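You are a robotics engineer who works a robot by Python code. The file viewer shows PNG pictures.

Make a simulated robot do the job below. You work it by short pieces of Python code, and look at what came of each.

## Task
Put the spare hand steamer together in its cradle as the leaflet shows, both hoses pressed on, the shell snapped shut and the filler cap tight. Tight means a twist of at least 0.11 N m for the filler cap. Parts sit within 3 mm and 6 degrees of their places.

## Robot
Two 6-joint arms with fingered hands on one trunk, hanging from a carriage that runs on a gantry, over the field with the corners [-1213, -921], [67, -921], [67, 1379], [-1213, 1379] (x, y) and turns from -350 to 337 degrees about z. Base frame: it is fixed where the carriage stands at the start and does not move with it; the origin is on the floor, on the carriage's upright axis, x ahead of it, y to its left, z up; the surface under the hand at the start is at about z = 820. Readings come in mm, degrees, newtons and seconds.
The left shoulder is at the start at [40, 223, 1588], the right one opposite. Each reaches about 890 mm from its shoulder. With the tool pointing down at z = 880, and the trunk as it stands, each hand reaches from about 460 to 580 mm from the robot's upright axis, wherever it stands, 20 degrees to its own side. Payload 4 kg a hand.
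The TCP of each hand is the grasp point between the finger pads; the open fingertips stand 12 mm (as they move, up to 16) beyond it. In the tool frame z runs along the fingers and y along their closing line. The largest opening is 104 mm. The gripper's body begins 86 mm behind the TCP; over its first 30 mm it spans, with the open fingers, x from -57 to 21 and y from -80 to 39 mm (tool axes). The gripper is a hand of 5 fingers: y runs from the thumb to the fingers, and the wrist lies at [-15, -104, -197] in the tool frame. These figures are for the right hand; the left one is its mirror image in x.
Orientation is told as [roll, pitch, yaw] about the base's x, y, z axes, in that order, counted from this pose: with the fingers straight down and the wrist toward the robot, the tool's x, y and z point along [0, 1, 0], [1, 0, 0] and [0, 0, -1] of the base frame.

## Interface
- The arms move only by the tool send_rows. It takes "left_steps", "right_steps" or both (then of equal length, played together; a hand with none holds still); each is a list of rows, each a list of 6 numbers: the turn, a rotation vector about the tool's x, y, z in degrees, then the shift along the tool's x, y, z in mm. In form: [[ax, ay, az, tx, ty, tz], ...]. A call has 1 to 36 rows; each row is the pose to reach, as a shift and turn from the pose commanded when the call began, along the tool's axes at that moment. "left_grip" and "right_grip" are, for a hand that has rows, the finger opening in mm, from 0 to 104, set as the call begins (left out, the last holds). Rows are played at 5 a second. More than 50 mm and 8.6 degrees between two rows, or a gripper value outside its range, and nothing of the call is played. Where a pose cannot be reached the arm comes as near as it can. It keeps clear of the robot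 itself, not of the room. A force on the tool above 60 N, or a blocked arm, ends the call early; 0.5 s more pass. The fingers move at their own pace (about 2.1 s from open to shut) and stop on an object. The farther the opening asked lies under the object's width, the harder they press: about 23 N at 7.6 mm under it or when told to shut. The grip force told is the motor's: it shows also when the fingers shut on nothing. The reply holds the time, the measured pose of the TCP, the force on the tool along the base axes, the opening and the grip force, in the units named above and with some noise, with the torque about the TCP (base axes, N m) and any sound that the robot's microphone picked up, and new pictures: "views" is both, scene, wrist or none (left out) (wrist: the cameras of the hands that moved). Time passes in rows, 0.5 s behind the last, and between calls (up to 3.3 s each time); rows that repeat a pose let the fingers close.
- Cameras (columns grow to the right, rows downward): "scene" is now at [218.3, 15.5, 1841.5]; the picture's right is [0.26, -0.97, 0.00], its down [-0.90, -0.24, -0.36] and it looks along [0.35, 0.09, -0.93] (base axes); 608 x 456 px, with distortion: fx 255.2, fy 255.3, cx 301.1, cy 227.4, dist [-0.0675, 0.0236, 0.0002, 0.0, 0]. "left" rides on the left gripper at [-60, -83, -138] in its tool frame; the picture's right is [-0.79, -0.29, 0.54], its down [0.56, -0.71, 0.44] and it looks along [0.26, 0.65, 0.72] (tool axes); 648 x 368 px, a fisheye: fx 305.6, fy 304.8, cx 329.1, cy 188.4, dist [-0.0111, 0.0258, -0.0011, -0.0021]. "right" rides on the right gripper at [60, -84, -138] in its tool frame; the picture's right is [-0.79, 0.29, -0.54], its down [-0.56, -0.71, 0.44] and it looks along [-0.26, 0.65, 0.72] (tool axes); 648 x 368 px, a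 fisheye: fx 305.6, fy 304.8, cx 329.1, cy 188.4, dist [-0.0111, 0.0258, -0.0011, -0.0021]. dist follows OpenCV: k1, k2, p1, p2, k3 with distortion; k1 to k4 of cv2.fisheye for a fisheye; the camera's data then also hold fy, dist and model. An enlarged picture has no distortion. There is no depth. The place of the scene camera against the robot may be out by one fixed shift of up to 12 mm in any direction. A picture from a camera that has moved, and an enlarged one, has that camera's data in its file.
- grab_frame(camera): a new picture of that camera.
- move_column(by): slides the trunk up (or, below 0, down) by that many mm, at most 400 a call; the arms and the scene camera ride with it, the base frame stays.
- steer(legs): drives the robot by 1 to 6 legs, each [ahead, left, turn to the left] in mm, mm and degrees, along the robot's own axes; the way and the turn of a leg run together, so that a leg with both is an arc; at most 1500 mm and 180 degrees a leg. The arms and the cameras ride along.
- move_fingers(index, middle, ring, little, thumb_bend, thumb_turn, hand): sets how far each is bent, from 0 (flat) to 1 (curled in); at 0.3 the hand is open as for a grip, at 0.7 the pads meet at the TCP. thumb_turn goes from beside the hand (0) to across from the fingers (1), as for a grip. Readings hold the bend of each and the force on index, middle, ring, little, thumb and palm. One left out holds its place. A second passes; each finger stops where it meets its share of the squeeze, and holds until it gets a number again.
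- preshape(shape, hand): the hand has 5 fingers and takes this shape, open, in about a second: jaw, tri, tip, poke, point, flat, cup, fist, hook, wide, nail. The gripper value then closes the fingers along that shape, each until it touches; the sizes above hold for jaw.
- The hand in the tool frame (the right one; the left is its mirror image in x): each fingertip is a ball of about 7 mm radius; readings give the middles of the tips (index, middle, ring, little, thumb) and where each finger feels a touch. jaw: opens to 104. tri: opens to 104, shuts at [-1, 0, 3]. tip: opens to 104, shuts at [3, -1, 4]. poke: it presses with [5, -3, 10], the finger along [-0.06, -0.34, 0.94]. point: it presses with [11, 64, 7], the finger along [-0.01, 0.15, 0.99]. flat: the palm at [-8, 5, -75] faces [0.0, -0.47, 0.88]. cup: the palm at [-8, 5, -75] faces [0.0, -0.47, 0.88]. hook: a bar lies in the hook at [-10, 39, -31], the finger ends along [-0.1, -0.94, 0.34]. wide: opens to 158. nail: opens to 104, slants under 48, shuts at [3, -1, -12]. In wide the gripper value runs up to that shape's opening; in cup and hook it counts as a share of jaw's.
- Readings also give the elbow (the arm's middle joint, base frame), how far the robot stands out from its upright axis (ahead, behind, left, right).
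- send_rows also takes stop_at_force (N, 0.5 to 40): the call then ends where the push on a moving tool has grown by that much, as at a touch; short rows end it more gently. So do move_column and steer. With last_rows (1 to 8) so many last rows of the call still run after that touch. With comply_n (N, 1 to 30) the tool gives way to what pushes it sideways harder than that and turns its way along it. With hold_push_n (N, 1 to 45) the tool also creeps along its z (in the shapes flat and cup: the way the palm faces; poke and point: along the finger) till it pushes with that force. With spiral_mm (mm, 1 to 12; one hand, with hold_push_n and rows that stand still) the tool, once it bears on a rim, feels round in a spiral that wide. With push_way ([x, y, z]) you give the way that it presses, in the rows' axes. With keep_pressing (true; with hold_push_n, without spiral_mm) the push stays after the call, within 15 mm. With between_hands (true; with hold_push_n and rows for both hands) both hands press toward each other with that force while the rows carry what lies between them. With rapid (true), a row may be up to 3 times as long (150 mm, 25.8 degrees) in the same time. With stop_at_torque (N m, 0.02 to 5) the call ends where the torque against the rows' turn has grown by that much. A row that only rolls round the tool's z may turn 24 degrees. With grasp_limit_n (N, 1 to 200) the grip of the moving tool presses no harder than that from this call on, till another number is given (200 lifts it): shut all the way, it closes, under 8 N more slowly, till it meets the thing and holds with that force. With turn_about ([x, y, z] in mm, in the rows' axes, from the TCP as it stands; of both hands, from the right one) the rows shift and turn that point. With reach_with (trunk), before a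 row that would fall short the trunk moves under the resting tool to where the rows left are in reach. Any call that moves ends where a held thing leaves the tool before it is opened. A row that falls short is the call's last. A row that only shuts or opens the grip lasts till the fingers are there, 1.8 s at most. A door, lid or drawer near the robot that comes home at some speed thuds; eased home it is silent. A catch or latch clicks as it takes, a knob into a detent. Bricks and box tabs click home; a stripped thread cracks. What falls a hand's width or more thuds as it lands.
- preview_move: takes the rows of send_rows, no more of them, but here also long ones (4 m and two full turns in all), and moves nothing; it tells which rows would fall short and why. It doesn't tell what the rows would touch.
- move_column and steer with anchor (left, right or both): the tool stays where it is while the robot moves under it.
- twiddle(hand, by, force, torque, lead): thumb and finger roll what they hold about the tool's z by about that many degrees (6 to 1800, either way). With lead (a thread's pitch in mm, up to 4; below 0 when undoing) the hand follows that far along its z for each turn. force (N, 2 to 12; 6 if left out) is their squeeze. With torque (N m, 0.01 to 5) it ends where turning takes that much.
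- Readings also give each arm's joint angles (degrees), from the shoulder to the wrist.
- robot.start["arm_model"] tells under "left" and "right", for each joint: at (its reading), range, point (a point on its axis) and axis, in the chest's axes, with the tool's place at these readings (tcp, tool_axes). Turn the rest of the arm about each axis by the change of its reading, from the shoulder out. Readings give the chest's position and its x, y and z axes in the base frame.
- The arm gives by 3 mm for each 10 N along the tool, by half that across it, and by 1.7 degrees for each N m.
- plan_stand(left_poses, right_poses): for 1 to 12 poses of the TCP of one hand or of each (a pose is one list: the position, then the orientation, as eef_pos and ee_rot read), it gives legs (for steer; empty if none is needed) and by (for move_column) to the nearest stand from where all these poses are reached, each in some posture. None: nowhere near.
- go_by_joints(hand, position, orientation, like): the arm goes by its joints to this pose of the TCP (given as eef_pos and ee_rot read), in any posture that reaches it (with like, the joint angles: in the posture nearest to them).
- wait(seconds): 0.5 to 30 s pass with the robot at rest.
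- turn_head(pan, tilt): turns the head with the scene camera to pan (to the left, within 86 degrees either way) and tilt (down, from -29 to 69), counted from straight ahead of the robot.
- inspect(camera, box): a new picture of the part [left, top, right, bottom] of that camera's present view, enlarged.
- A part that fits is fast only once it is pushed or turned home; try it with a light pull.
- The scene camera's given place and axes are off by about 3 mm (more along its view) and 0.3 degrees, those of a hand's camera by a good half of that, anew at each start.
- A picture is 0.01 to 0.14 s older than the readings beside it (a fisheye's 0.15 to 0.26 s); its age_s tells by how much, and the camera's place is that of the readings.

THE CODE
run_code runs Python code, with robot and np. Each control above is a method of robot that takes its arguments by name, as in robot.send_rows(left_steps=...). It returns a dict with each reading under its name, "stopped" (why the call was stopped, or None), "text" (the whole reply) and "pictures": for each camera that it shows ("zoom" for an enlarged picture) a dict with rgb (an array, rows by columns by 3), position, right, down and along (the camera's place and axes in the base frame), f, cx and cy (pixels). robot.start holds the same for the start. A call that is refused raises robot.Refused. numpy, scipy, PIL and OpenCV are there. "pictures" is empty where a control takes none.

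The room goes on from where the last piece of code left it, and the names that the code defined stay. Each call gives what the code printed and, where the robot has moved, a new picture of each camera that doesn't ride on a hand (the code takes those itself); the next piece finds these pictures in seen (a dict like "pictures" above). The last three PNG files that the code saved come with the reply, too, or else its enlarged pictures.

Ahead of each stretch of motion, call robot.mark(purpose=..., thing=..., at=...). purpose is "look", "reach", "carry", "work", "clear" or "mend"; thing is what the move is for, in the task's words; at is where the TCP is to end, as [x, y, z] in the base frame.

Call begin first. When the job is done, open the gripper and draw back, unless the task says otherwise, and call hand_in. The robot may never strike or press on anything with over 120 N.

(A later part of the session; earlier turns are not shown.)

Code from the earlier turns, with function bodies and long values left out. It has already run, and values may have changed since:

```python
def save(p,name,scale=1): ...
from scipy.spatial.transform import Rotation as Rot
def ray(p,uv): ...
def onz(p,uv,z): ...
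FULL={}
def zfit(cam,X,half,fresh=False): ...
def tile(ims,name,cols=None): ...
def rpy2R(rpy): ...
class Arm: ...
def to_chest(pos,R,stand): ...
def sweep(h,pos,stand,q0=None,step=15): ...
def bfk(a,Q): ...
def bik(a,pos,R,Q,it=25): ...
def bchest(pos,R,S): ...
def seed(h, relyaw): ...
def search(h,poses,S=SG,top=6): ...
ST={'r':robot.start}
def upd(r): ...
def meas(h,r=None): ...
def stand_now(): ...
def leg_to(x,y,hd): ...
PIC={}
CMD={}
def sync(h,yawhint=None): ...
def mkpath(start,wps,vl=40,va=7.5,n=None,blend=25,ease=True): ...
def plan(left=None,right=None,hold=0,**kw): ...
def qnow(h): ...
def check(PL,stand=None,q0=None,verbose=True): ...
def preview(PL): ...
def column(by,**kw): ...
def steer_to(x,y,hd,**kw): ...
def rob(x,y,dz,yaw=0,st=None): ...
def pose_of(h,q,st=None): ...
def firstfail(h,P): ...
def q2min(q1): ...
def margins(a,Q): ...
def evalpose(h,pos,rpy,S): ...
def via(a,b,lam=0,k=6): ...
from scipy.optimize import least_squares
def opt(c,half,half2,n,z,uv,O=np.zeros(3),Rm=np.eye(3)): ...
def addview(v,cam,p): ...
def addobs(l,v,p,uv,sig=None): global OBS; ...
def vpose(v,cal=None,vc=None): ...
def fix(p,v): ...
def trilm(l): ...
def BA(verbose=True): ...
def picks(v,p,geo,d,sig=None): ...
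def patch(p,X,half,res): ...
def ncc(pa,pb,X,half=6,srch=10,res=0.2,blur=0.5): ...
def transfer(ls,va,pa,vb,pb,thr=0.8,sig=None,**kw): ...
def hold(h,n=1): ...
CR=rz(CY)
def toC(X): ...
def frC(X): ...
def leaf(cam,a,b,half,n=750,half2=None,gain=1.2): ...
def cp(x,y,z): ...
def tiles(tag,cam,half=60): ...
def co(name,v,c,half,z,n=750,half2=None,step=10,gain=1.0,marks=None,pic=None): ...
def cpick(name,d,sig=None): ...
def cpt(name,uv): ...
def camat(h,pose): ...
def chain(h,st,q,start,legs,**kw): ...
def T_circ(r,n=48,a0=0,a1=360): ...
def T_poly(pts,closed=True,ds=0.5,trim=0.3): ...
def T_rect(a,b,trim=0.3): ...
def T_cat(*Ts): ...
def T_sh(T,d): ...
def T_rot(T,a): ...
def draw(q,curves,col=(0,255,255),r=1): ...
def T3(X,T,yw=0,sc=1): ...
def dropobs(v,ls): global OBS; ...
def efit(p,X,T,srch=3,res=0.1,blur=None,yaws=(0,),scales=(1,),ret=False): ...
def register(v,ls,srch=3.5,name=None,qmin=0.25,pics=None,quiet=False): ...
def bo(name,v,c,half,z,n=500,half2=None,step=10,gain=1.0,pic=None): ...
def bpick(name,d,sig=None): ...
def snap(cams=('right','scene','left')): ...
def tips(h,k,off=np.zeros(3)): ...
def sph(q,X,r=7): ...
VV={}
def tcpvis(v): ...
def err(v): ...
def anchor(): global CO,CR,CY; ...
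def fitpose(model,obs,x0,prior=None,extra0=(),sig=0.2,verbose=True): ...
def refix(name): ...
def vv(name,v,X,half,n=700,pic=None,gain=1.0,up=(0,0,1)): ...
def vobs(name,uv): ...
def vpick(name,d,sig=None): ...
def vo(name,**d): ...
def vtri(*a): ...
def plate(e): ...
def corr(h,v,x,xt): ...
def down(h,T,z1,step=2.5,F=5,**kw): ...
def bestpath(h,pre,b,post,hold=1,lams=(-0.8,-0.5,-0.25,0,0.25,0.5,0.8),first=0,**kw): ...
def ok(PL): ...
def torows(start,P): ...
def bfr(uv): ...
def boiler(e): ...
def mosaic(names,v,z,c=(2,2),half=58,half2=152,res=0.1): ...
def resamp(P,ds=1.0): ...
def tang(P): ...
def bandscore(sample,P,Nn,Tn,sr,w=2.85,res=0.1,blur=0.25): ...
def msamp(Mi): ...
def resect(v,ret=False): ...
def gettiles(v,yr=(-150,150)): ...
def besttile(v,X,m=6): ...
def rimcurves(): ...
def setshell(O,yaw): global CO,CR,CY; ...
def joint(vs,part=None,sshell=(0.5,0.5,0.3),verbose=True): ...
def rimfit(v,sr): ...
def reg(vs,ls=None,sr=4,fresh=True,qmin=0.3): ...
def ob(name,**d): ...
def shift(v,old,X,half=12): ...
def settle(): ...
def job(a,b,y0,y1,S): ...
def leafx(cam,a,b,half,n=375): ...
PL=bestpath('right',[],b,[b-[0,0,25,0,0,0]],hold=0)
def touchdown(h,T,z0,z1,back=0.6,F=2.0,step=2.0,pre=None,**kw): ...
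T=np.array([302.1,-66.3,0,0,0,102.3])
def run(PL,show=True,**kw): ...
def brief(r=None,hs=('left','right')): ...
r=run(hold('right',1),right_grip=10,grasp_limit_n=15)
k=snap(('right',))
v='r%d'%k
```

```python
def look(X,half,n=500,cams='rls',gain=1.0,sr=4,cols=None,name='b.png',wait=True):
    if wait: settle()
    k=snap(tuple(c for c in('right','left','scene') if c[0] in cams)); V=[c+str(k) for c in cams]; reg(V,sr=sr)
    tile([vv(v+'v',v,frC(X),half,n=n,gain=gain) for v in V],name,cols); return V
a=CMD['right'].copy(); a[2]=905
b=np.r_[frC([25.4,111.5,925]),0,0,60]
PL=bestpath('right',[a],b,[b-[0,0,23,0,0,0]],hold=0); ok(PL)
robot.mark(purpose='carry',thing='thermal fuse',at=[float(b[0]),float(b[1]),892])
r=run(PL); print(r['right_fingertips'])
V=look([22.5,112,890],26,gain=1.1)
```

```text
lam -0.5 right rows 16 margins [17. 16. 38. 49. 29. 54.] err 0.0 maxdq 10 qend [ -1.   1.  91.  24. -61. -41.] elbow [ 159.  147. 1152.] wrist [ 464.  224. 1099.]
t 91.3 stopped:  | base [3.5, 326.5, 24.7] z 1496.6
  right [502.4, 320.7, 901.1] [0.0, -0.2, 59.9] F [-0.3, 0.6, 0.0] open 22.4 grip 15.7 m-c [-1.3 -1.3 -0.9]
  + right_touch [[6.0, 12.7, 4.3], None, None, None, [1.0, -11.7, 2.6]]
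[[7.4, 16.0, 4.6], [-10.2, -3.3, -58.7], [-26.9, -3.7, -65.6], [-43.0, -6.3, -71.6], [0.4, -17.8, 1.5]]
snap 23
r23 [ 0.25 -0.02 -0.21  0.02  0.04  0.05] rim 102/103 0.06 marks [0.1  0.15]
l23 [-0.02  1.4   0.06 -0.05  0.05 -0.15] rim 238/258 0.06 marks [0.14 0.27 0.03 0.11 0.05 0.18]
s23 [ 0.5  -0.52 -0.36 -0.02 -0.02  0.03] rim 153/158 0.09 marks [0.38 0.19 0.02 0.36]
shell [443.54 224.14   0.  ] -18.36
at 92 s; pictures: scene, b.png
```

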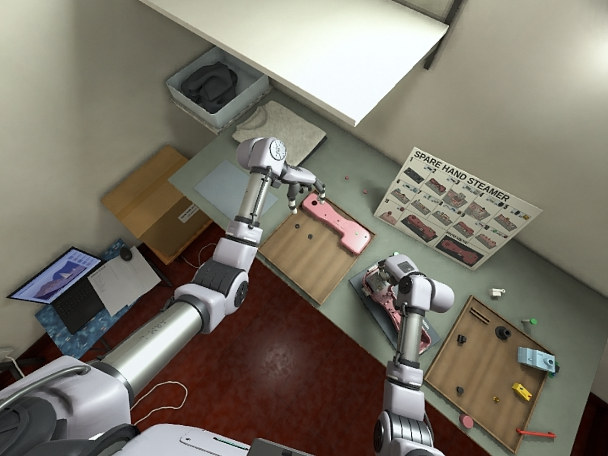

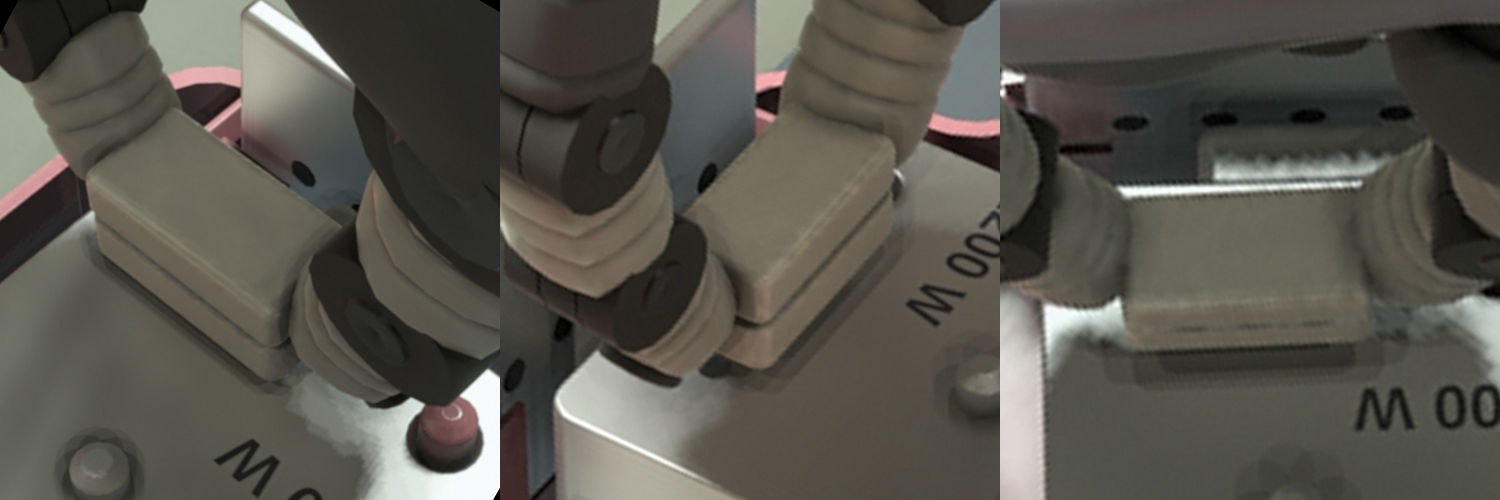

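```python
def fit2(model,obs,x0,prior,verbose=True):
    """obs: (point,view,uv) or ((a,b,r),view,uv): the ray passes r outside the line a-b"""
    O=[]
    for o in obs:
        p,u=vobs(o[1],o[2]); O.append((o[0],toC(p['position']),CR.T@ray(p,u),0.3 if VV[o[1]][0][0]=='s' else 0.2))
    x0=np.array(x0,float); pr=np.array(prior,float)
    def pts(x): R=Rot.from_euler('xyz',x[3:6],degrees=True).as_matrix(); return {k:(x[:3]+R@np.array(w,float) if np.ndim(w) else w) for k,w in model(x[6:]).items()}
    def f(x,raw=False):
        M=pts(x); out=[]; e=[]
        for n,P,d,s in O:
            if isinstance(n,str): r=np.cross(M[n]-P,d)
            else:
                a,b=M[n[0]],M[n[1]]; nn=np.cross(d,b-a); nn/=np.linalg.norm(nn); dist=(P-a)@nn; rr=M[n[2]] if isinstance(n[2],str) else n[2]
                c=(M['c']-a)@nn
                r=np.array([(abs(dist) if abs(c)<0.5 else -np.sign(c)*dist)-rr]) if rr else np.array([dist])
            out.append(r/s); e.append(np.linalg.norm(r))
        return np.array(e) if raw else np.r_[np.concatenate(out),(x-x0)/pr]
    s=least_squares(f,x0); x=s.x
    if verbose: print('pose',x.round(2),'\n  sd',np.sqrt(np.diag(np.linalg.inv(s.jac.T@s.jac))).round(2),'\n  res',f(x,True).round(2))
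    return x,pts(x)
def boxm(W,L,H,r,z0=0):
    d={'c':(0,0,z0+H/2),'bc':(0,0,z0),'tc':(0,0,z0+H)}
    for sx,nx in((1,'F'),(-1,'B')):
        for sy,ny in((1,'H'),(-1,'T')):
            for z,nz in((r,'0'),(H-r,'1')): d[nx+ny+nz]=(sx*(W/2-r),sy*(L/2-r),z0+z)
    return d
def ed(view,a,b,r,*uvs): return [((a,b,r),view,uv) for uv in uvs]
fuse=lambda e: boxm(*e,1.0)
obs=ed('r23v','FH1','FT1',1,(185,114),(335,221))+ed('r23v','BH0','BT0',1,(105,257),(260,377))+ed('r23v','BH0','BH1',1,(88,190),(97,240))+ed('r23v','BH1','FH1',1,(100,166))\
 +ed('l23v','FH1','FT1',1,(190,207),(280,122))+ed('l23v','BH0','BT0',1,(280,360),(385,243))+ed('l23v','BT0','BT1',1,(394,170),(391,220))+ed('l23v','BH0','FH0',1,(225,357),(255,369))\
 +ed('s23v','BH0','BT0',1,(145,350),(355,341))+ed('s23v','FH1','FT1',1,(140,200),(340,192))+ed('s23v','BH0','BH1',1,(126,325))+ed('s23v','BT0','BT1',1,(369,315))
x,M=fit2(fuse,obs,[22.5,112,889,0,0,0,12.3,25.5,11],[5,5,5,8,8,8,.4,.4,.5])
print(toC(tcpvis('r23')[0]), vtri(('r23v',(96,462)),('l23v',(484,372))))
```

```text
pose [ 18.8  112.37 887.71  -1.6   -0.17  -0.25  12.98  25.46  12.57] 
  sd [0.18 0.17 0.21 1.32 1.45 0.64 0.2  0.24 0.35] 
  res [0.35 0.53 0.   0.27 0.06 0.16 0.22 0.1  0.45 0.47 0.26 0.16 0.09 0.1  0.05 0.01 0.2  0.43 0.32 0.24 0.11]
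[ 24.1  111.93 900.91] (array([ -3.86, 108.57, 883.52]), array([0.25, 0.25]))
at 92 s; pictures: none, as the robot has not moved
```

```python
T=corr('right','r23',x,[22.55,112.15,886.5,-0.8,-0.1,0]); print(T,CMD['right'])
P=np.array([T,T]+[T-[0,0,d,0,0,0] for d in(1.2,2.4,3.6,4.8,6,7.2,8.4,9.6)])
r=run({'right':P},stop_at_force=4); print(r['right_fingertips'])
V=look([22.5,112,885],26,gain=1.2); print(toC(tcpvis(V[0])[0]))
```

```text
[507.15 320.45 900.78   0.22  -0.77  60.25] [503.7 322.  902.    0.    0.   60. ]
t 94.2 stopped:  | base [3.5, 326.5, 24.7] z 1496.7
  right [506.6, 321.3, 891.5] [0.2, -0.6, 60.4] F [-0.7, -0.1, 3.1] open 22.9 grip 14.6 m-c [-0.6  0.8  0.3]
  + right_touch [[5.7, 12.8, 3.0], None, None, None, [0.6, -13.8, 3.8]]
[[7.2, 16.8, 3.5], [-10.2, -3.3, -58.7], [-26.9, -3.7, -65.6], [-43.0, -6.3, -71.6], [-0.8, -16.7, 2.7]]
snap 24
r24 [-1.08 -0.07 -0.14 -0.02  0.07  0.12] rim 104/104 0.07 marks [0.21 0.19]
l24 [-0.25  1.17 -0.08 -0.06  0.06 -0.11] rim 238/258 0.07 marks [0.86 0.26 0.09 0.16 0.1  0.06 0.12]
s24 [ 0.49 -0.42 -0.05 -0.01 -0.02 -0.01] rim 154/162 0.10 marks [0.24 0.13 0.17 0.18]
shell [443.64 224.06   0.  ] -18.41
[ 28.37 112.19 891.88]
at 95 s; pictures: scene, b.png
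```

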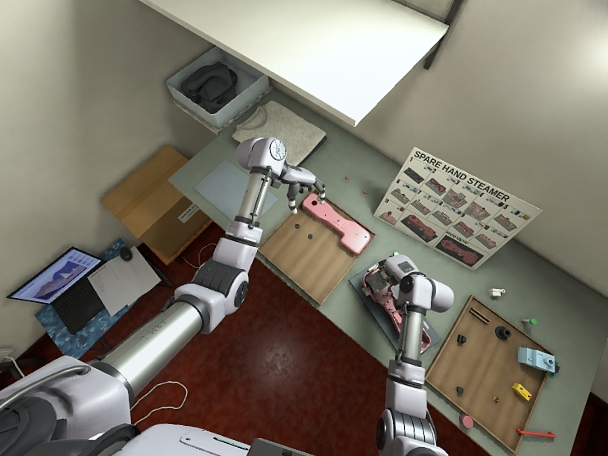

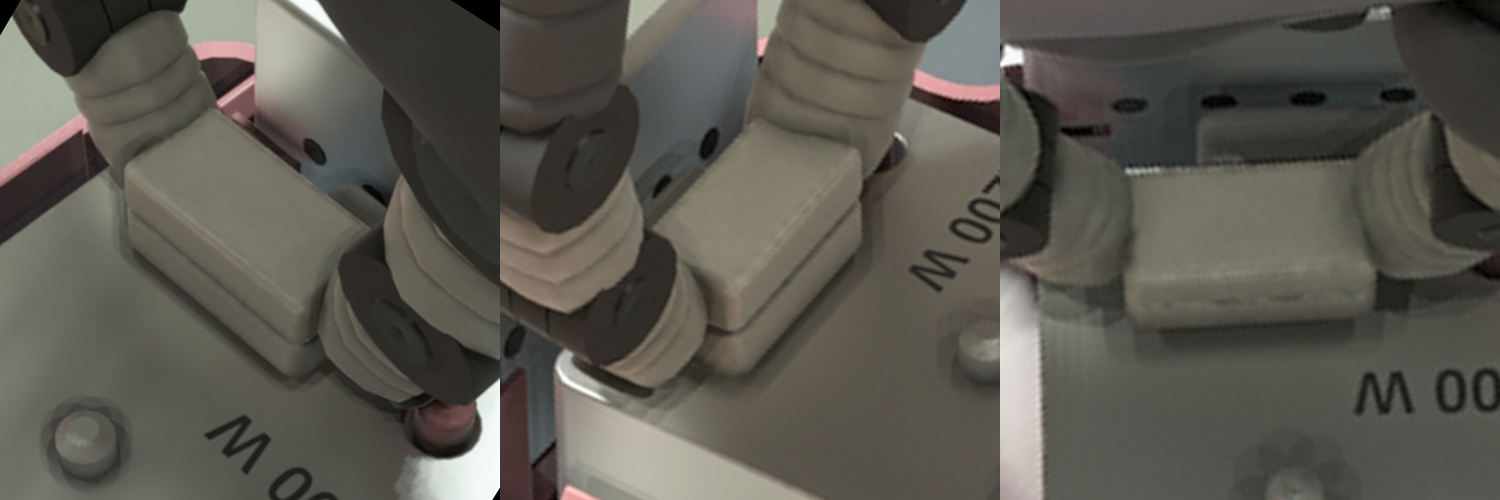

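```python
obs=ed('r24v','FH1','FT1',1,(225,113),(360,221))+ed('r24v','BH0','BT0',1,(140,255),(280,374))+ed('r24v','BH0','BH1',1,(125,178),(132,238))\
 +ed('l24v','FH1','FT1',1,(165,210),(240,130))+ed('l24v','BH0','BT0',1,(250,369),(355,250))+ed('l24v','BT0','BT1',1,(361,165),(361,230))+ed('l24v','BH0','FH0',1,(203,367),(228,375))\
 +ed('s24v','BH0','BT0',1,(145,327),(360,318))+ed('s24v','FH1','FT1',1,(140,177),(340,165))+ed('s24v','BH0','BH1',1,(127,300))+ed('s24v','BT0','BT1',1,(375,290))
x,M=fit2(fuse,obs,[22.5,112,879,0,0,0,12.9,25.5,12.5],[5,5,5,8,8,8,.2,.2,.2])
robot.mark(purpose='work',thing='thermal fuse',at=[float(v) for v in CMD['right'][:3]])
T=CMD['right'].copy()
r=run({'right':np.array([T-[0,0,d,0,0,0] for d in(1,2,3,4,4)])},stop_at_force=9); print(r['right_fingertips'])
```

```text
pose [ 22.73 111.72 879.05  -1.43   1.65   0.42  13.17  25.45  12.75] 
  sd [0.18 0.17 0.22 1.23 1.23 0.64 0.15 0.17 0.18] 
  res [0.5  0.26 0.04 0.   0.02 0.2  0.01 0.09 0.38 0.21 0.06 0.14 0.08 0.16 0.08 0.01 0.72 0.41 0.31 0.01]
t 96.3 stopped: stopped in row 5 (right hand): the force on the tool changed by as much as was asked; the commanded pose now l | base [3.5, 326.5, 24.7] z 1496.5
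  right [507.3, 320.9, 891.1] [0.2, -0.5, 60.4] F [-1.4, -0.1, 1.9] open 23.0 grip 14.8 m-c [0. 0. 0.]
  + right_touch [[6.5, 12.7, 3.7], None, None, None, [1.6, -13.6, 4.0]]
[[7.2, 16.8, 3.5], [-10.2, -3.3, -58.7], [-26.9, -3.7, -65.6], [-43.0, -6.3, -71.6], [-0.8, -16.7, 2.7]]
at 96 s; pictures: scene
```

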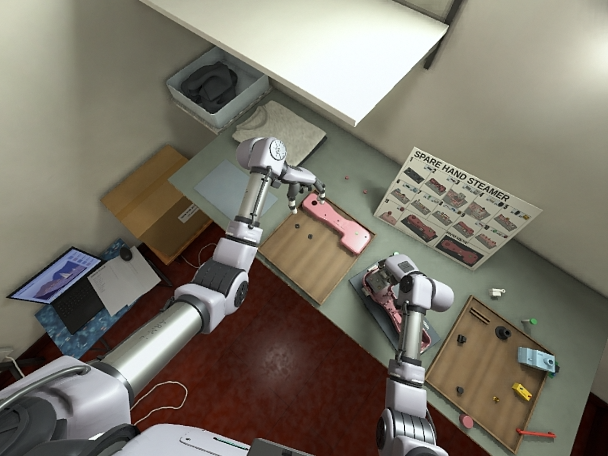

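```python
robot.mark(purpose='clear',thing='thermal fuse',at=[507,321,925])
r=run(hold('right',1),right_grip=30,show=False)
def tcpfor(X,yaw,off=(3.2,-0.3,0)): return np.r_[np.asarray(X,float)-rpy2R([0,0,yaw])@np.array(off),0,0,yaw]
a=CMD['right'].copy(); a[2]=925
b=tcpfor([366.3,-76.5,900],71)
PL=bestpath('right',[a],b,[b-[0,0,36,0,0,0]],hold=0); ok(PL)
robot.mark(purpose='reach',thing='thermostat',at=[float(b[0]),float(b[1]),838])
r=run(PL); print(r['right_fingertips'])
V=look([22.5,112,885],30,cams='ls',name='a.png')
k=snap(('right',)); v='r%d'%k
PIC[v+'_thermo']=zfit('right',(366,-76,835),30)
tile([bo(v+'_thermo',v,(366,-76),25,839,n=500,step=5)],'b.png'); print(tcpvis(v)[0],err(v))
```

```text
lam 0 right rows 14 margins [20. 18. 38. 38. 13. 71.] err 0.0 maxdq 18 qend [ -38.   55.   78.  118.  -39. -101.] elbow [ 163. -155. 1322.] wrist [ 350. -181. 1061.]
t 101.0 stopped:  | base [3.5, 326.5, 24.7] z 1496.6
  right [369.6, -77.4, 864.2] [0.1, 0.0, 70.8] F [-0.1, 0.0, 0.5] open 28.2 grip 0.1 m-c [ 0.2 -0.1  0.2]
[[6.2, 20.7, 4.1], [-10.1, -4.0, -47.3], [-25.9, -7.3, -55.9], [-42.0, -10.3, -61.8], [0.2, -23.3, 3.2]]
snap 25
l25 [-0.63  1.32 -0.16 -0.07  0.07 -0.08] rim 263/269 0.06 marks [0.24 0.16 0.07 0.08 0.05 0.22]
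s25 [ 0.5  -0.4  -0.06 -0.01 -0.02  0.01] rim 261/261 0.06 marks [0.24 0.2  0.16 0.04 0.42]
shell [443.33 223.85   0.  ] -18.44
snap 26
[370.14 -74.78 865.72] [0.71 2.47 1.72]
at 101 s; pictures: scene, a.png, b.png
```

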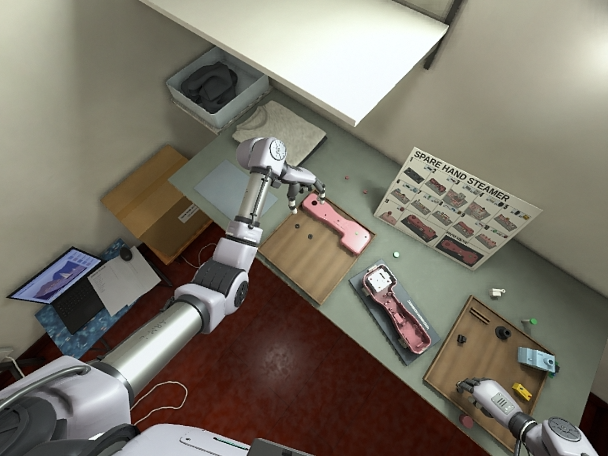

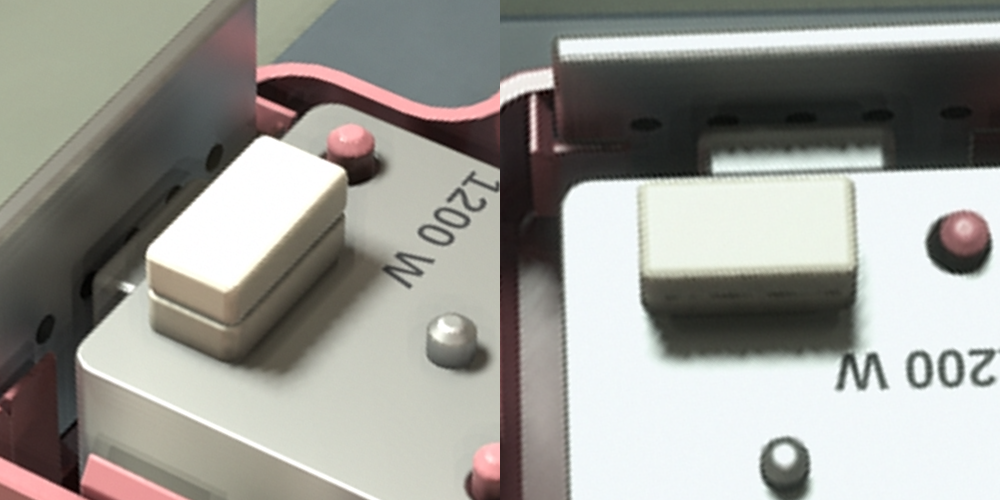

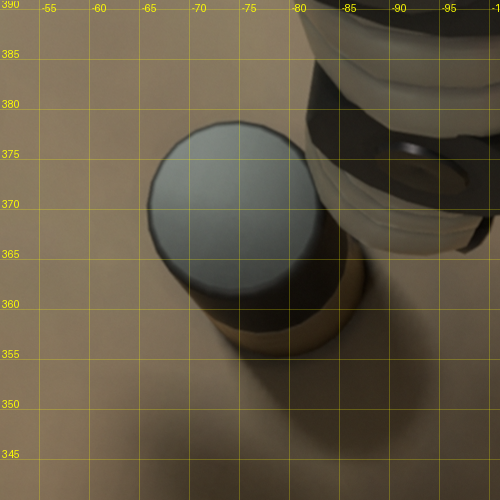

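```python
T=CMD['right']+[1.0,-1.6,0,0,0,0]
r=touchdown('right',T,841,832,back=1.0)
r=run(hold('right',1),right_grip=4,grasp_limit_n=14); print(r['right_fingertips'],r['right_finger forces'])
k=snap(('right',)); v='r%d'%k
tile([vv(v+'t',v,tcpvis(v)[0]-[0,0,5],25,n=500,gain=1.4)],'a.png')
```

```text
t 104.3 stopped:  | base [3.5, 326.5, 24.7] z 1496.6
  right [370.9, -79.2, 840.3] [0.1, 0.1, 70.8] F [0.1, 0.0, 0.4] open 31.7 grip 0.0 m-c [0. 0. 0.]
  + a touch in row 7; it went on from row 8 
t 105.8 stopped:  | base [3.5, 326.5, 24.7] z 1496.6
  right [370.7, -79.1, 840.2] [0.1, 0.1, 70.8] F [0.3, -0.6, 0.1] open 12.5 grip 14.8 m-c [-0.2  0.1 -0.1]
  + right_mean force [0.0, 0.1, 0.35]
  + right_touch [[4.6, 6.6, 4.2], None, None, None, [-2.2, -8.9, 2.9]]
[[6.2, 10.9, 3.3], [-10.2, -4.2, -51.7], [-25.7, -7.1, -60.8], [-41.7, -9.2, -66.1], [-2.8, -14.1, 1.9]] [13.0, 0.0, 0.1, 0.1, 12.9, 0.0]
snap 27
at 106 s; pictures: scene, a.png
```

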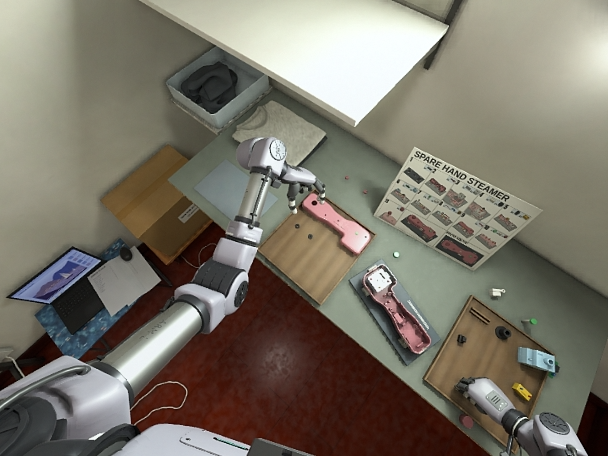

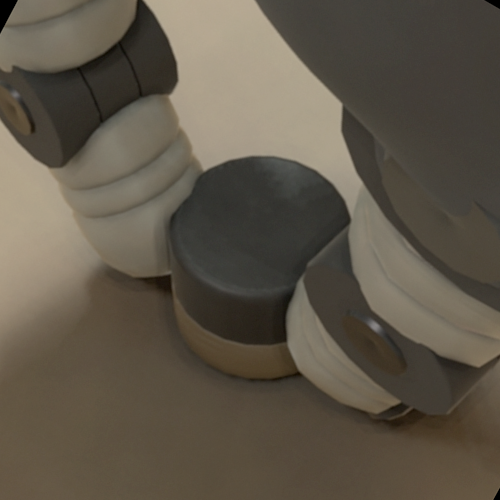

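```python
a=CMD['right'].copy(); a[2]=905
b=tcpfor(frC([-3.5,108.25,925]),66,(2.3,-1.5,0))
PL=bestpath('right',[a],b,[b-[0,0,23,0,0,0]],hold=0); ok(PL)
robot.mark(purpose='carry',thing='thermostat',at=[float(b[0]),float(b[1]),893])
r=run(PL); print(r['right_fingertips'])
V=look([-3.5,108.25,891],20,gain=1.4)
```

```text
lam 0 right rows 15 margins [19. 14. 36. 38. 12. 70.] err 0.0 maxdq 18 qend [ -3.  -0.  94.  26. -64. -47.] elbow [ 143.  148. 1151.] wrist [ 448.  227. 1099.]
t 109.3 stopped:  | base [3.5, 326.5, 24.7] z 1496.6
  right [475.0, 329.5, 902.8] [-0.4, 0.1, 66.5] F [-0.3, -0.5, -0.6] open 11.1 grip 13.9 m-c [-2.   1.4  0.8]
  + right_touch [[5.5, 6.7, 4.2], None, None, None, [0.0, -9.9, 2.4]]
[[6.2, 10.9, 3.3], [-10.1, -3.6, -58.7], [-27.4, -4.9, -66.3], [-43.3, -7.6, -70.0], [-0.9, -14.1, 2.3]]
snap 28
r28 [-0.51  0.54 -0.63  0.01  0.07  0.11] rim 95/95 0.07 marks [0.14]
l28 [-0.5   1.08 -0.08 -0.06  0.03 -0.14] rim 226/244 0.07 marks [1.07 0.12 0.22 0.04 0.06 0.2 ]
s28 [ 0.46 -0.5  -0.09 -0.02 -0.02 -0.01] rim 128/133 0.11 marks [0.27 0.07 0.25]
shell [443.26 223.58   0.  ] -18.46
at 110 s; pictures: scene, b.png
```

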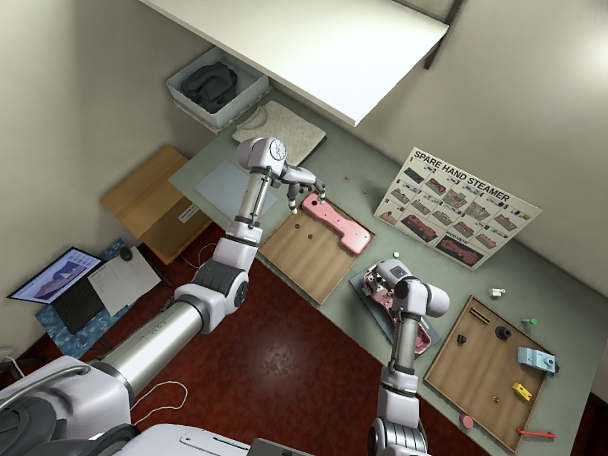

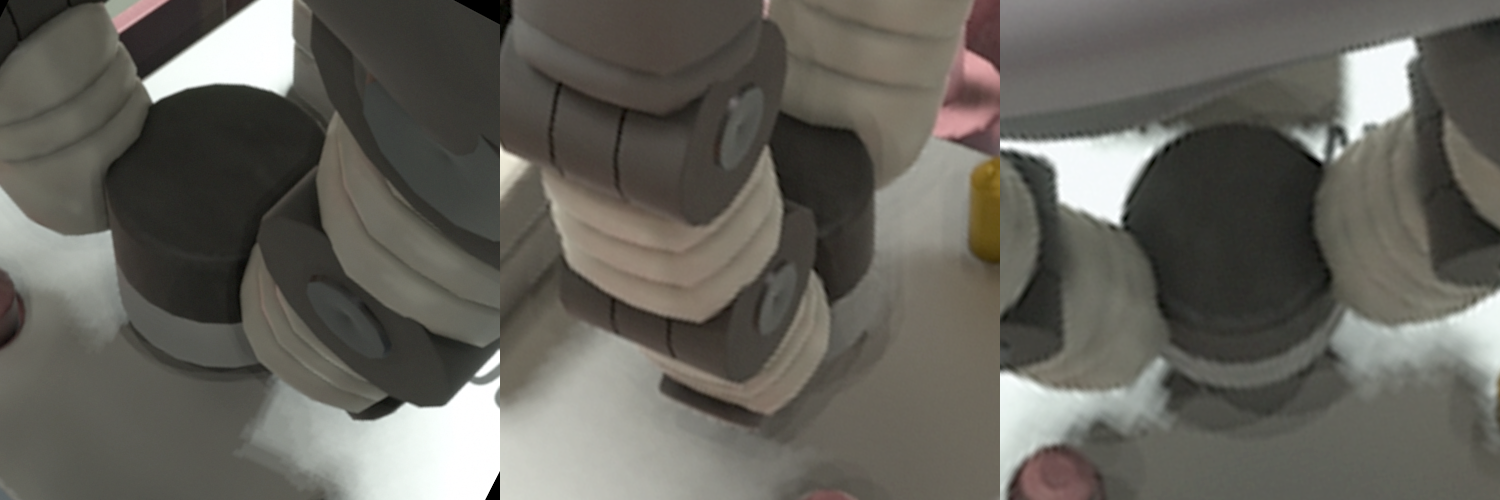

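```python
def fit2(model,obs,x0,prior,verbose=True):
    O=[]
    for o in obs:
        p,u=vobs(o[1],o[2]); O.append((o[0],toC(p['position']),CR.T@ray(p,u),0.3 if VV[o[1]][0][0]=='s' else 0.2))
    x0=np.array(x0,float); pr=np.array(prior,float); th=np.linspace(0,2*np.pi,720)
    def pts(x): R=Rot.from_euler('xyz',x[3:6],degrees=True).as_matrix(); M={k:(x[:3]+R@np.array(w,float) if np.ndim(w) else w) for k,w in model(x[6:]).items()}; M['_R']=R; return M
    def f(x,raw=False):
        M=pts(x); out=[]; e=[]; val=lambda r: M[r] if isinstance(r,str) else r
        for n,P,d,s in O:
            if isinstance(n,str): r=np.cross(M[n]-P,d)
            elif n[0]=='O':
                C=M[n[1]]; ax=M['_R'][:,2]; Y=P+d*((C-P)@ax)/(d@ax); w=Y-C; L=np.linalg.norm(w); t=np.cross(ax,w/L); nn=np.cross(d,t); nn/=np.linalg.norm(nn)
                r=np.array([(L-val(n[2]))*abs(nn@w/L)])
            else:
                a,b=M[n[0]],M[n[1]]; nn=np.cross(d,b-a); nn/=np.linalg.norm(nn); dist=(P-a)@nn; rr=val(n[2]); c=(M['c']-a)@nn
                r=np.array([(abs(dist) if abs(c)<0.5 or len(n)>3 else -np.sign(c)*dist)-rr]) if rr else np.array([dist])
            out.append(r/s); e.append(np.linalg.norm(r))
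        return np.array(e) if raw else np.r_[np.concatenate(out),(x-x0)/pr]
    s=least_squares(f,x0); x=s.x
    if verbose: print('pose',x.round(2),'\n  sd',np.sqrt(np.diag(np.linalg.inv(s.jac.T@s.jac))).round(2),'\n  res',f(x,True).round(2))
    return x,pts(x)
def ci(view,c,r,*uvs): return [(('O',c,r),view,uv) for uv in uvs]
def ax(view,a,b,r,*uvs): return [((a,b,r,1),view,uv) for uv in uvs]
def thermo(e): R,H,hs=e; return dict(c=(0,0,H/2),bc=(0,0,0),tc=(0,0,H),t=(0,0,H-0.3),s=(0,0,hs),b=(0,0,0.2),R=R,Rt=R-0.3,Rb=R-0.1)
obs=ci('r28v','t','Rt',(165,100),(220,85),(280,94),(318,118))+ax('r28v','bc','tc','R',(107,190),(113,250))+ci('r28v','s','R',(130,288),(190,319),(235,324))+ci('r28v','b','Rb',(135,330),(180,360),(235,368))\
 +ax('l28v','bc','tc','R',(373,175),(373,240))+ci('l28v','t','Rt',(330,126),(360,137))\
 +ci('s28v','t','Rt',(130,205),(160,155),(230,124),(295,143))+ci('s28v','b','Rb',(185,370),(250,389),(320,350))+ci('s28v','s','R',(200,355),(255,365),(315,330))
x,M=fit2(thermo,obs,[-3.5,108,889,0,0,0,8.75,14,6],[5,5,5,8,8,.01,.3,2,2]); print(toC(tcpvis('r28')[0]),M['tc'])
```

```text
pose [ -4.78 109.69 887.17   1.15  -0.87  -0.     9.07  14.05   6.93] 
  sd [0.23 0.24 0.37 1.52 1.26 0.01 0.1  0.47 0.46] 
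  res [0.01 0.08 0.23 0.35 0.03 0.09 0.23 0.13 0.07 0.08 0.01 0.   0.08 0.18 0.59 0.32 0.21 0.3  0.15 0.29 0.46 0.28 0.16 0.16 0.35 0.03]
[ -4.86 110.64 901.71] [ -4.99 109.41 901.22]
at 110 s; pictures: none, as the robot has not moved
```

```python
T=corr('right','r28',x,[-3.52,108.25,886.5,0.6,-0.4,0]); print(T-CMD['right'])
P=np.array([T,T]+[T-[0,0,d,0,0,0] for d in(1.2,2.4,3.6,4.8,6,7.2,8.4,9.6,10.8,12)])
r=run({'right':P},stop_at_force=8); print(r['right_fingertips'])
V=look([-3.5,108.25,885],20,gain=1.4); print(toC(tcpvis(V[0])[0]))
```

```text
[ 0.9  -1.67 -0.68  0.41  0.6  -0.  ]
t 113.0 stopped: stopped in row 12 (right hand): the force on the tool changed by as much as was asked; the commanded pose now  | base [3.5, 326.5, 24.7] z 1496.5
  right [475.9, 327.2, 892.9] [0.3, 0.1, 66.5] F [0.2, 0.7, 1.6] open 11.9 grip 13.8 m-c [0. 0. 0.]
  + right_touch [[5.0, 7.2, 4.3], None, None, None, [0.2, -9.7, 2.4]]
  + heard snap
[[6.2, 10.9, 3.3], [-10.1, -3.6, -58.7], [-27.4, -4.9, -66.3], [-43.3, -7.6, -70.0], [0.1, -13.2, 3.8]]
snap 29
r29 [-0.37 -1.14 -0.64 -0.03  0.06  0.03] rim 90/92 0.06 marks [0.1]
l29 [-0.22  1.53 -0.02 -0.06  0.05 -0.17] rim 226/248 0.05 marks [1.04 0.13 0.16 0.1  0.08 0.08]
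s29 [ 0.42 -0.47 -0.49 -0.01 -0.01  0.02] rim 131/139 0.11 marks [0.38 0.   0.41]
shell [443.06 224.01   0.  ] -18.5
[ -2.91 110.06 893.02]
at 113 s; pictures: scene, b.png
```

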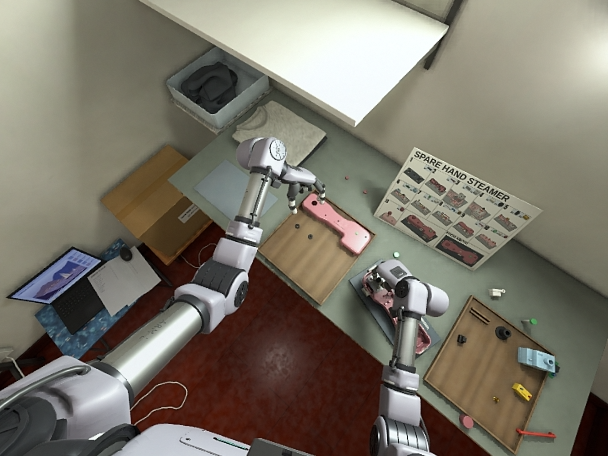

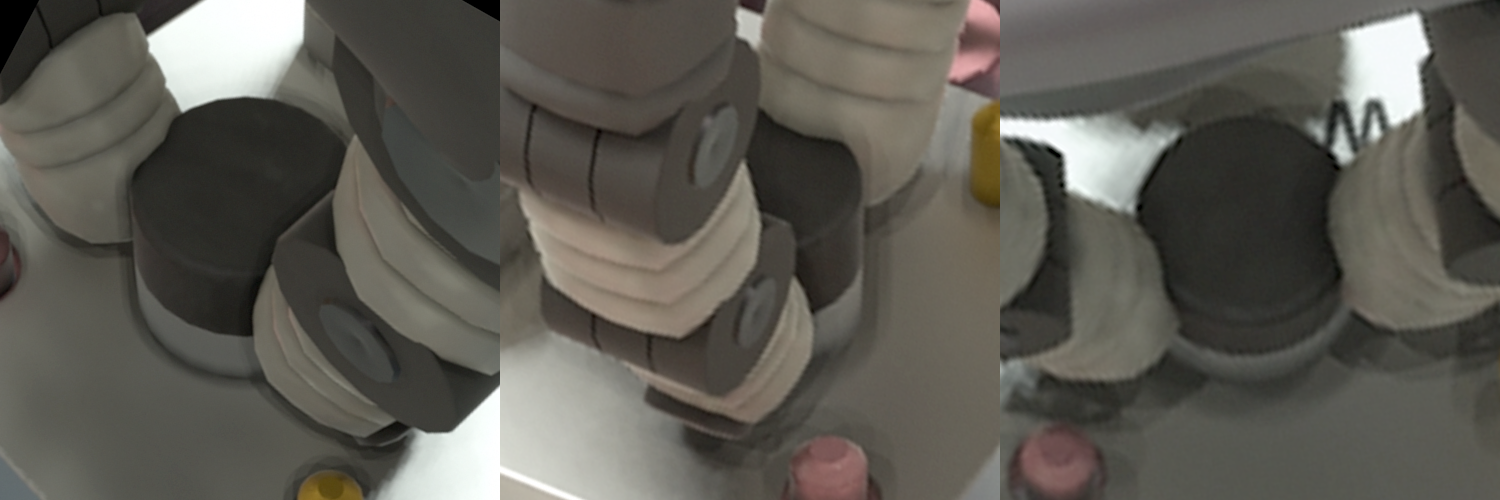

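```python
robot.mark(purpose='clear',thing='thermostat',at=[476,327,910])
r=run(hold('right',1),right_grip=22,show=False)
e=err('r29'); a=CMD['right'].copy(); a[2]+=18
r=run(plan(right=[a],vl=12),show=False)
b=tcpfor(frC([22.6,112,908]),64,(2.5,-3,0)); b[:3]-=e
robot.mark(purpose='work',thing='thermal fuse',at=[float(b[0]),float(b[1]),904])
r=run(plan(right=[b],vl=7),right_grip=1)
r=down('right',b,897,step=1.5,F=16); print(r['right_fingertips'],r['right_finger forces'])
```

```text
t 117.8 stopped:  | base [3.5, 326.5, 24.7] z 1496.6
  right [503.0, 323.0, 907.9] [0.1, 0.4, 63.6] F [0.2, 0.3, 0.5] open 0.0 grip 14.1 m-c [-1.3  0.5  0. ]
t 120.1 stopped: stopped in row 9 (right hand): the force on the tool changed by as much as was asked; the commanded pose now l | base [3.6, 326.5, 24.7] z 1496.5
  right [504.1, 322.8, 905.4] [0.1, 0.4, 63.6] F [-0.2, 0.4, 1.5] open 0.0 grip 14.2 m-c [0. 0. 0.]
  + heard snap
[[5.1, 0.8, 2.2], [-10.1, -3.4, -58.2], [-27.2, -3.9, -65.9], [-43.0, -6.6, -70.7], [-2.6, -2.4, 1.3]] [0.1, 0.0, 0.0, 0.0, 0.0, 0.0]
at 120 s; pictures: scene
```

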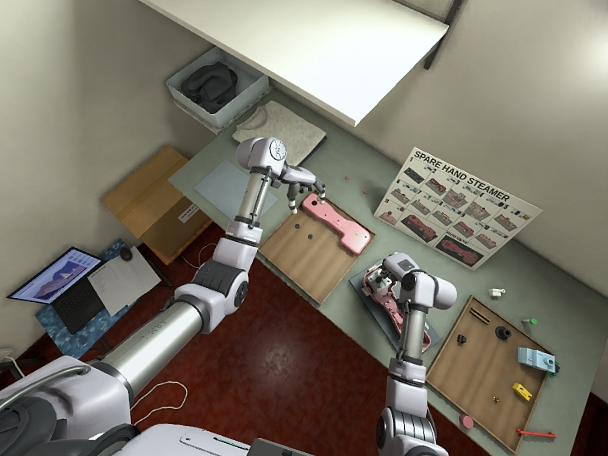

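```python
def press(h,F,depth=12,step=1.5,back=4,**kw):
    T=CMD[h].copy(); P=[T-[0,0,d,0,0,0] for d in np.arange(step,depth+.01,step)]; P.append(P[-1]+[0,0,back,0,0,0])
    return run({h:np.array(P)},stop_at_force=F,last_rows=1,**kw)
r=press('right',27,depth=18,step=2,back=10)
V=look([35,108,895],30,gain=1.3); print(toC(tcpvis(V[0])[0]),r['right_fingertips'])
```

```text
t 122.6 stopped:  | base [3.5, 326.5, 24.7] z 1496.6
  right [504.4, 321.4, 914.6] [0.1, 0.4, 63.6] F [-0.3, -0.6, -0.6] open 0.0 grip 14.5 m-c [0. 0. 0.]
  + a touch in row 7; it went on from row 10 
snap 30
r30 [-1.5   0.55 -0.29  0.02  0.04  0.08] rim 106/106 0.08 marks [0.77 0.14 0.13 1.03]
l30 [-0.36  1.18 -0.04 -0.07  0.06 -0.12] rim 249/265 0.07 marks [0.25 0.18 0.09 0.08 0.07 0.11]
s30 [ 0.47 -0.53 -0.04 -0.02 -0.02 -0.  ] rim 177/180 0.07 marks [0.25 0.11 0.14]
shell [443.49 223.72   0.  ] -18.65
[ 25.07 112.82 913.97] [[5.6, 0.6, 3.3], [-10.1, -3.4, -58.2], [-27.2, -3.9, -65.9], [-43.0, -6.6, -70.7], [-4.2, -2.6, 1.9]]
at 123 s; pictures: scene, b.png
```

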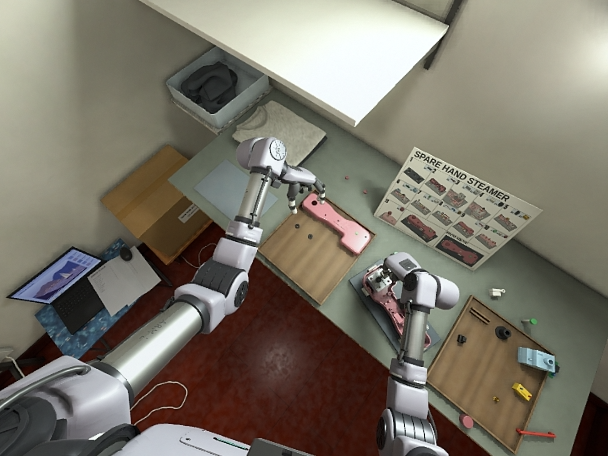

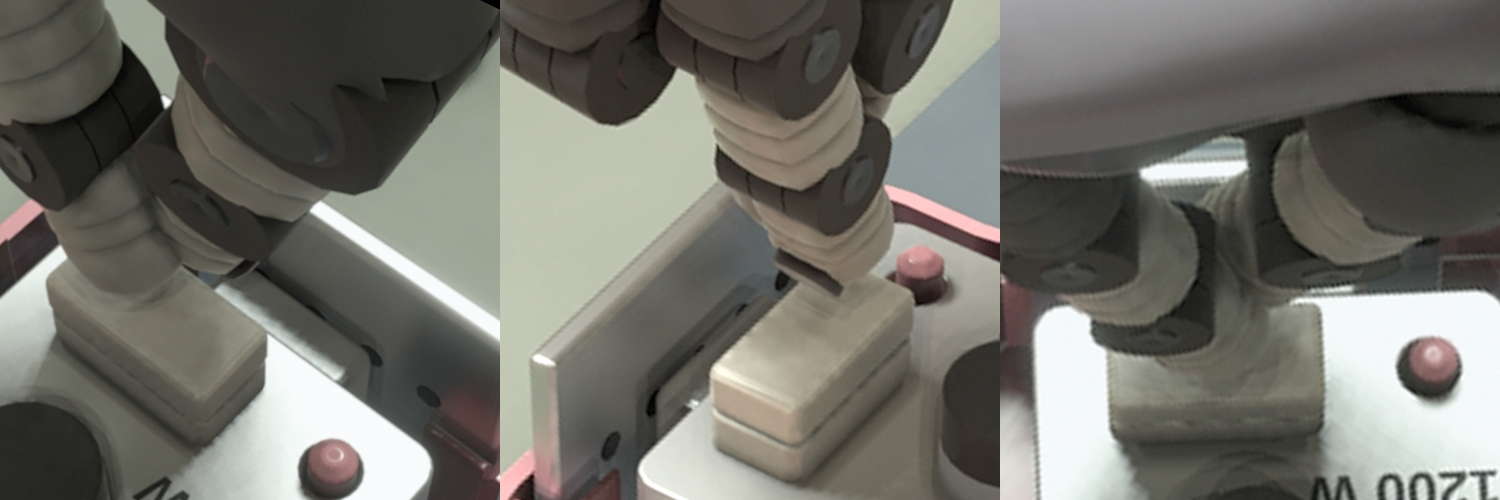

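```python
def vz(name,uv,z): p,u=vobs(name,uv); return toC(onz(p,u,z)).round(2)
print(vz('r30v',(410,277),891),vz('s30v',(195,170),891),vz('l30v',(44,359),891))
e=err('r30'); b=tcpfor(frC([47.0,105,905]),64,(4,0,0)); b[:3]-=e
robot.mark(purpose='work',thing='steam plate',at=[float(b[0]),float(b[1]),901])
P=list(plan(right=[b+[0,0,6,0,0,0],b],vl=8,ease=False)['right'])+[b-[0,0,d,0,0,0] for d in np.arange(2,17,2)]; P.append(P[-1]+[0,0,14,0,0,0])
r=run({'right':np.array(P)},stop_at_force=22,last_rows=1); print(r['right_fingertips'])
```

```text
[ 46.69  92.32 891.  ] [ 47.17 114.14 891.  ] [ 46.28 134.25 891.  ]
t 127.0 stopped:  | base [3.5, 326.4, 24.6] z 1496.5
  right [526.5, 306.1, 902.7] [-0.1, 0.0, 64.0] F [0.3, -0.1, -0.1] open 0.0 grip 14.3 m-c [ 0.2  0.9 -0.9]
[[5.7, -6.1, 1.0], [-10.1, -3.4, -58.2], [-27.2, -3.9, -65.9], [-43.0, -6.6, -70.7], [-5.3, 0.9, -0.4]]
at 127 s; pictures: scene
```

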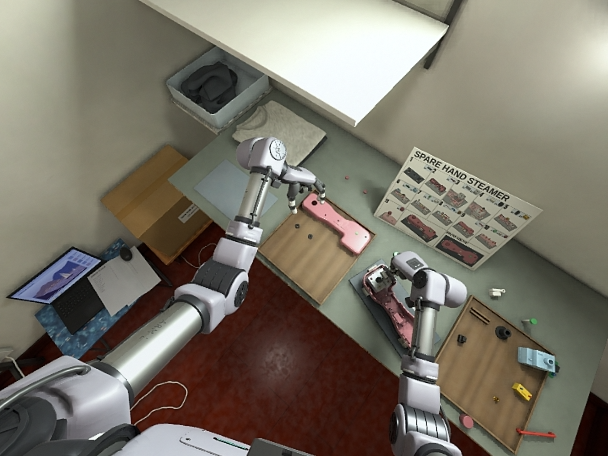

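```python
robot.mark(purpose='reach',thing='cord grip',at=[505,-8,845])
a=CMD['right'].copy(); a[2]=925
b=tcpfor([503,-8,905],85,(2.5,-1.5,0))
PL=bestpath('right',[a],b,[b-[0,0,28,0,0,0]],hold=0); ok(PL)
r=run(PL,right_grip=28); print(r['right_fingertips'])
V=look([20,108,885],45,cams='ls',name='a.png',n=400)
k=snap(('right',)); v='r%d'%k; print(tcpvis(v)[0],err(v))
PIC[v+'_cord']=zfit('right',(503,-8,840),30); PIC[V[0]+'_cord']=zfit('left',(503,-8,840),50); PIC[V[1]+'_cord']=zfit('scene',(503,-8,840),50)
tile([bo(w+'_cord',w,(503,-8),22,850,n=500,step=5,gain=1.8) for w in(v,V[1],'s2','l1','l5',V[0])],'b.png',3)
```

```text
lam 0 right rows 11 margins [56. 24. 45. 74. 45. 77.] err 0.0 maxdq 9 qend [ -4.  44.  65.  88. -66. -95.] elbow [ 242.  -71. 1246.] wrist [ 511. -112. 1074.]
t 129.7 stopped:  | base [3.5, 326.5, 24.7] z 1496.6
  right [504.8, -5.6, 875.7] [-0.4, 0.1, 85.1] F [-0.3, 0.3, -0.5] open 27.2 grip 0.1 m-c [-0.8  1.1 -1.3]
[[6.7, 20.8, 3.6], [-10.1, -3.6, -46.7], [-26.1, -7.3, -54.3], [-42.4, -10.5, -62.1], [0.3, -22.3, 2.8]]
snap 31
l31 [-0.41  1.23 -0.06 -0.07  0.07 -0.11] rim 264/269 0.06 marks [0.24 0.17 0.1  0.1  0.05 0.11]
s31 [ 0.41 -0.49  0.02 -0.02 -0.02  0.02] rim 262/263 0.07 marks [0.23 0.2  0.13 0.16 0.28]
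shell [443.19 223.7    0.  ] -18.89
snap 32
[504.96  -3.34 878.05] [-0.67  3.38  1.05]
at 130 s; pictures: scene, a.png, b.png
```

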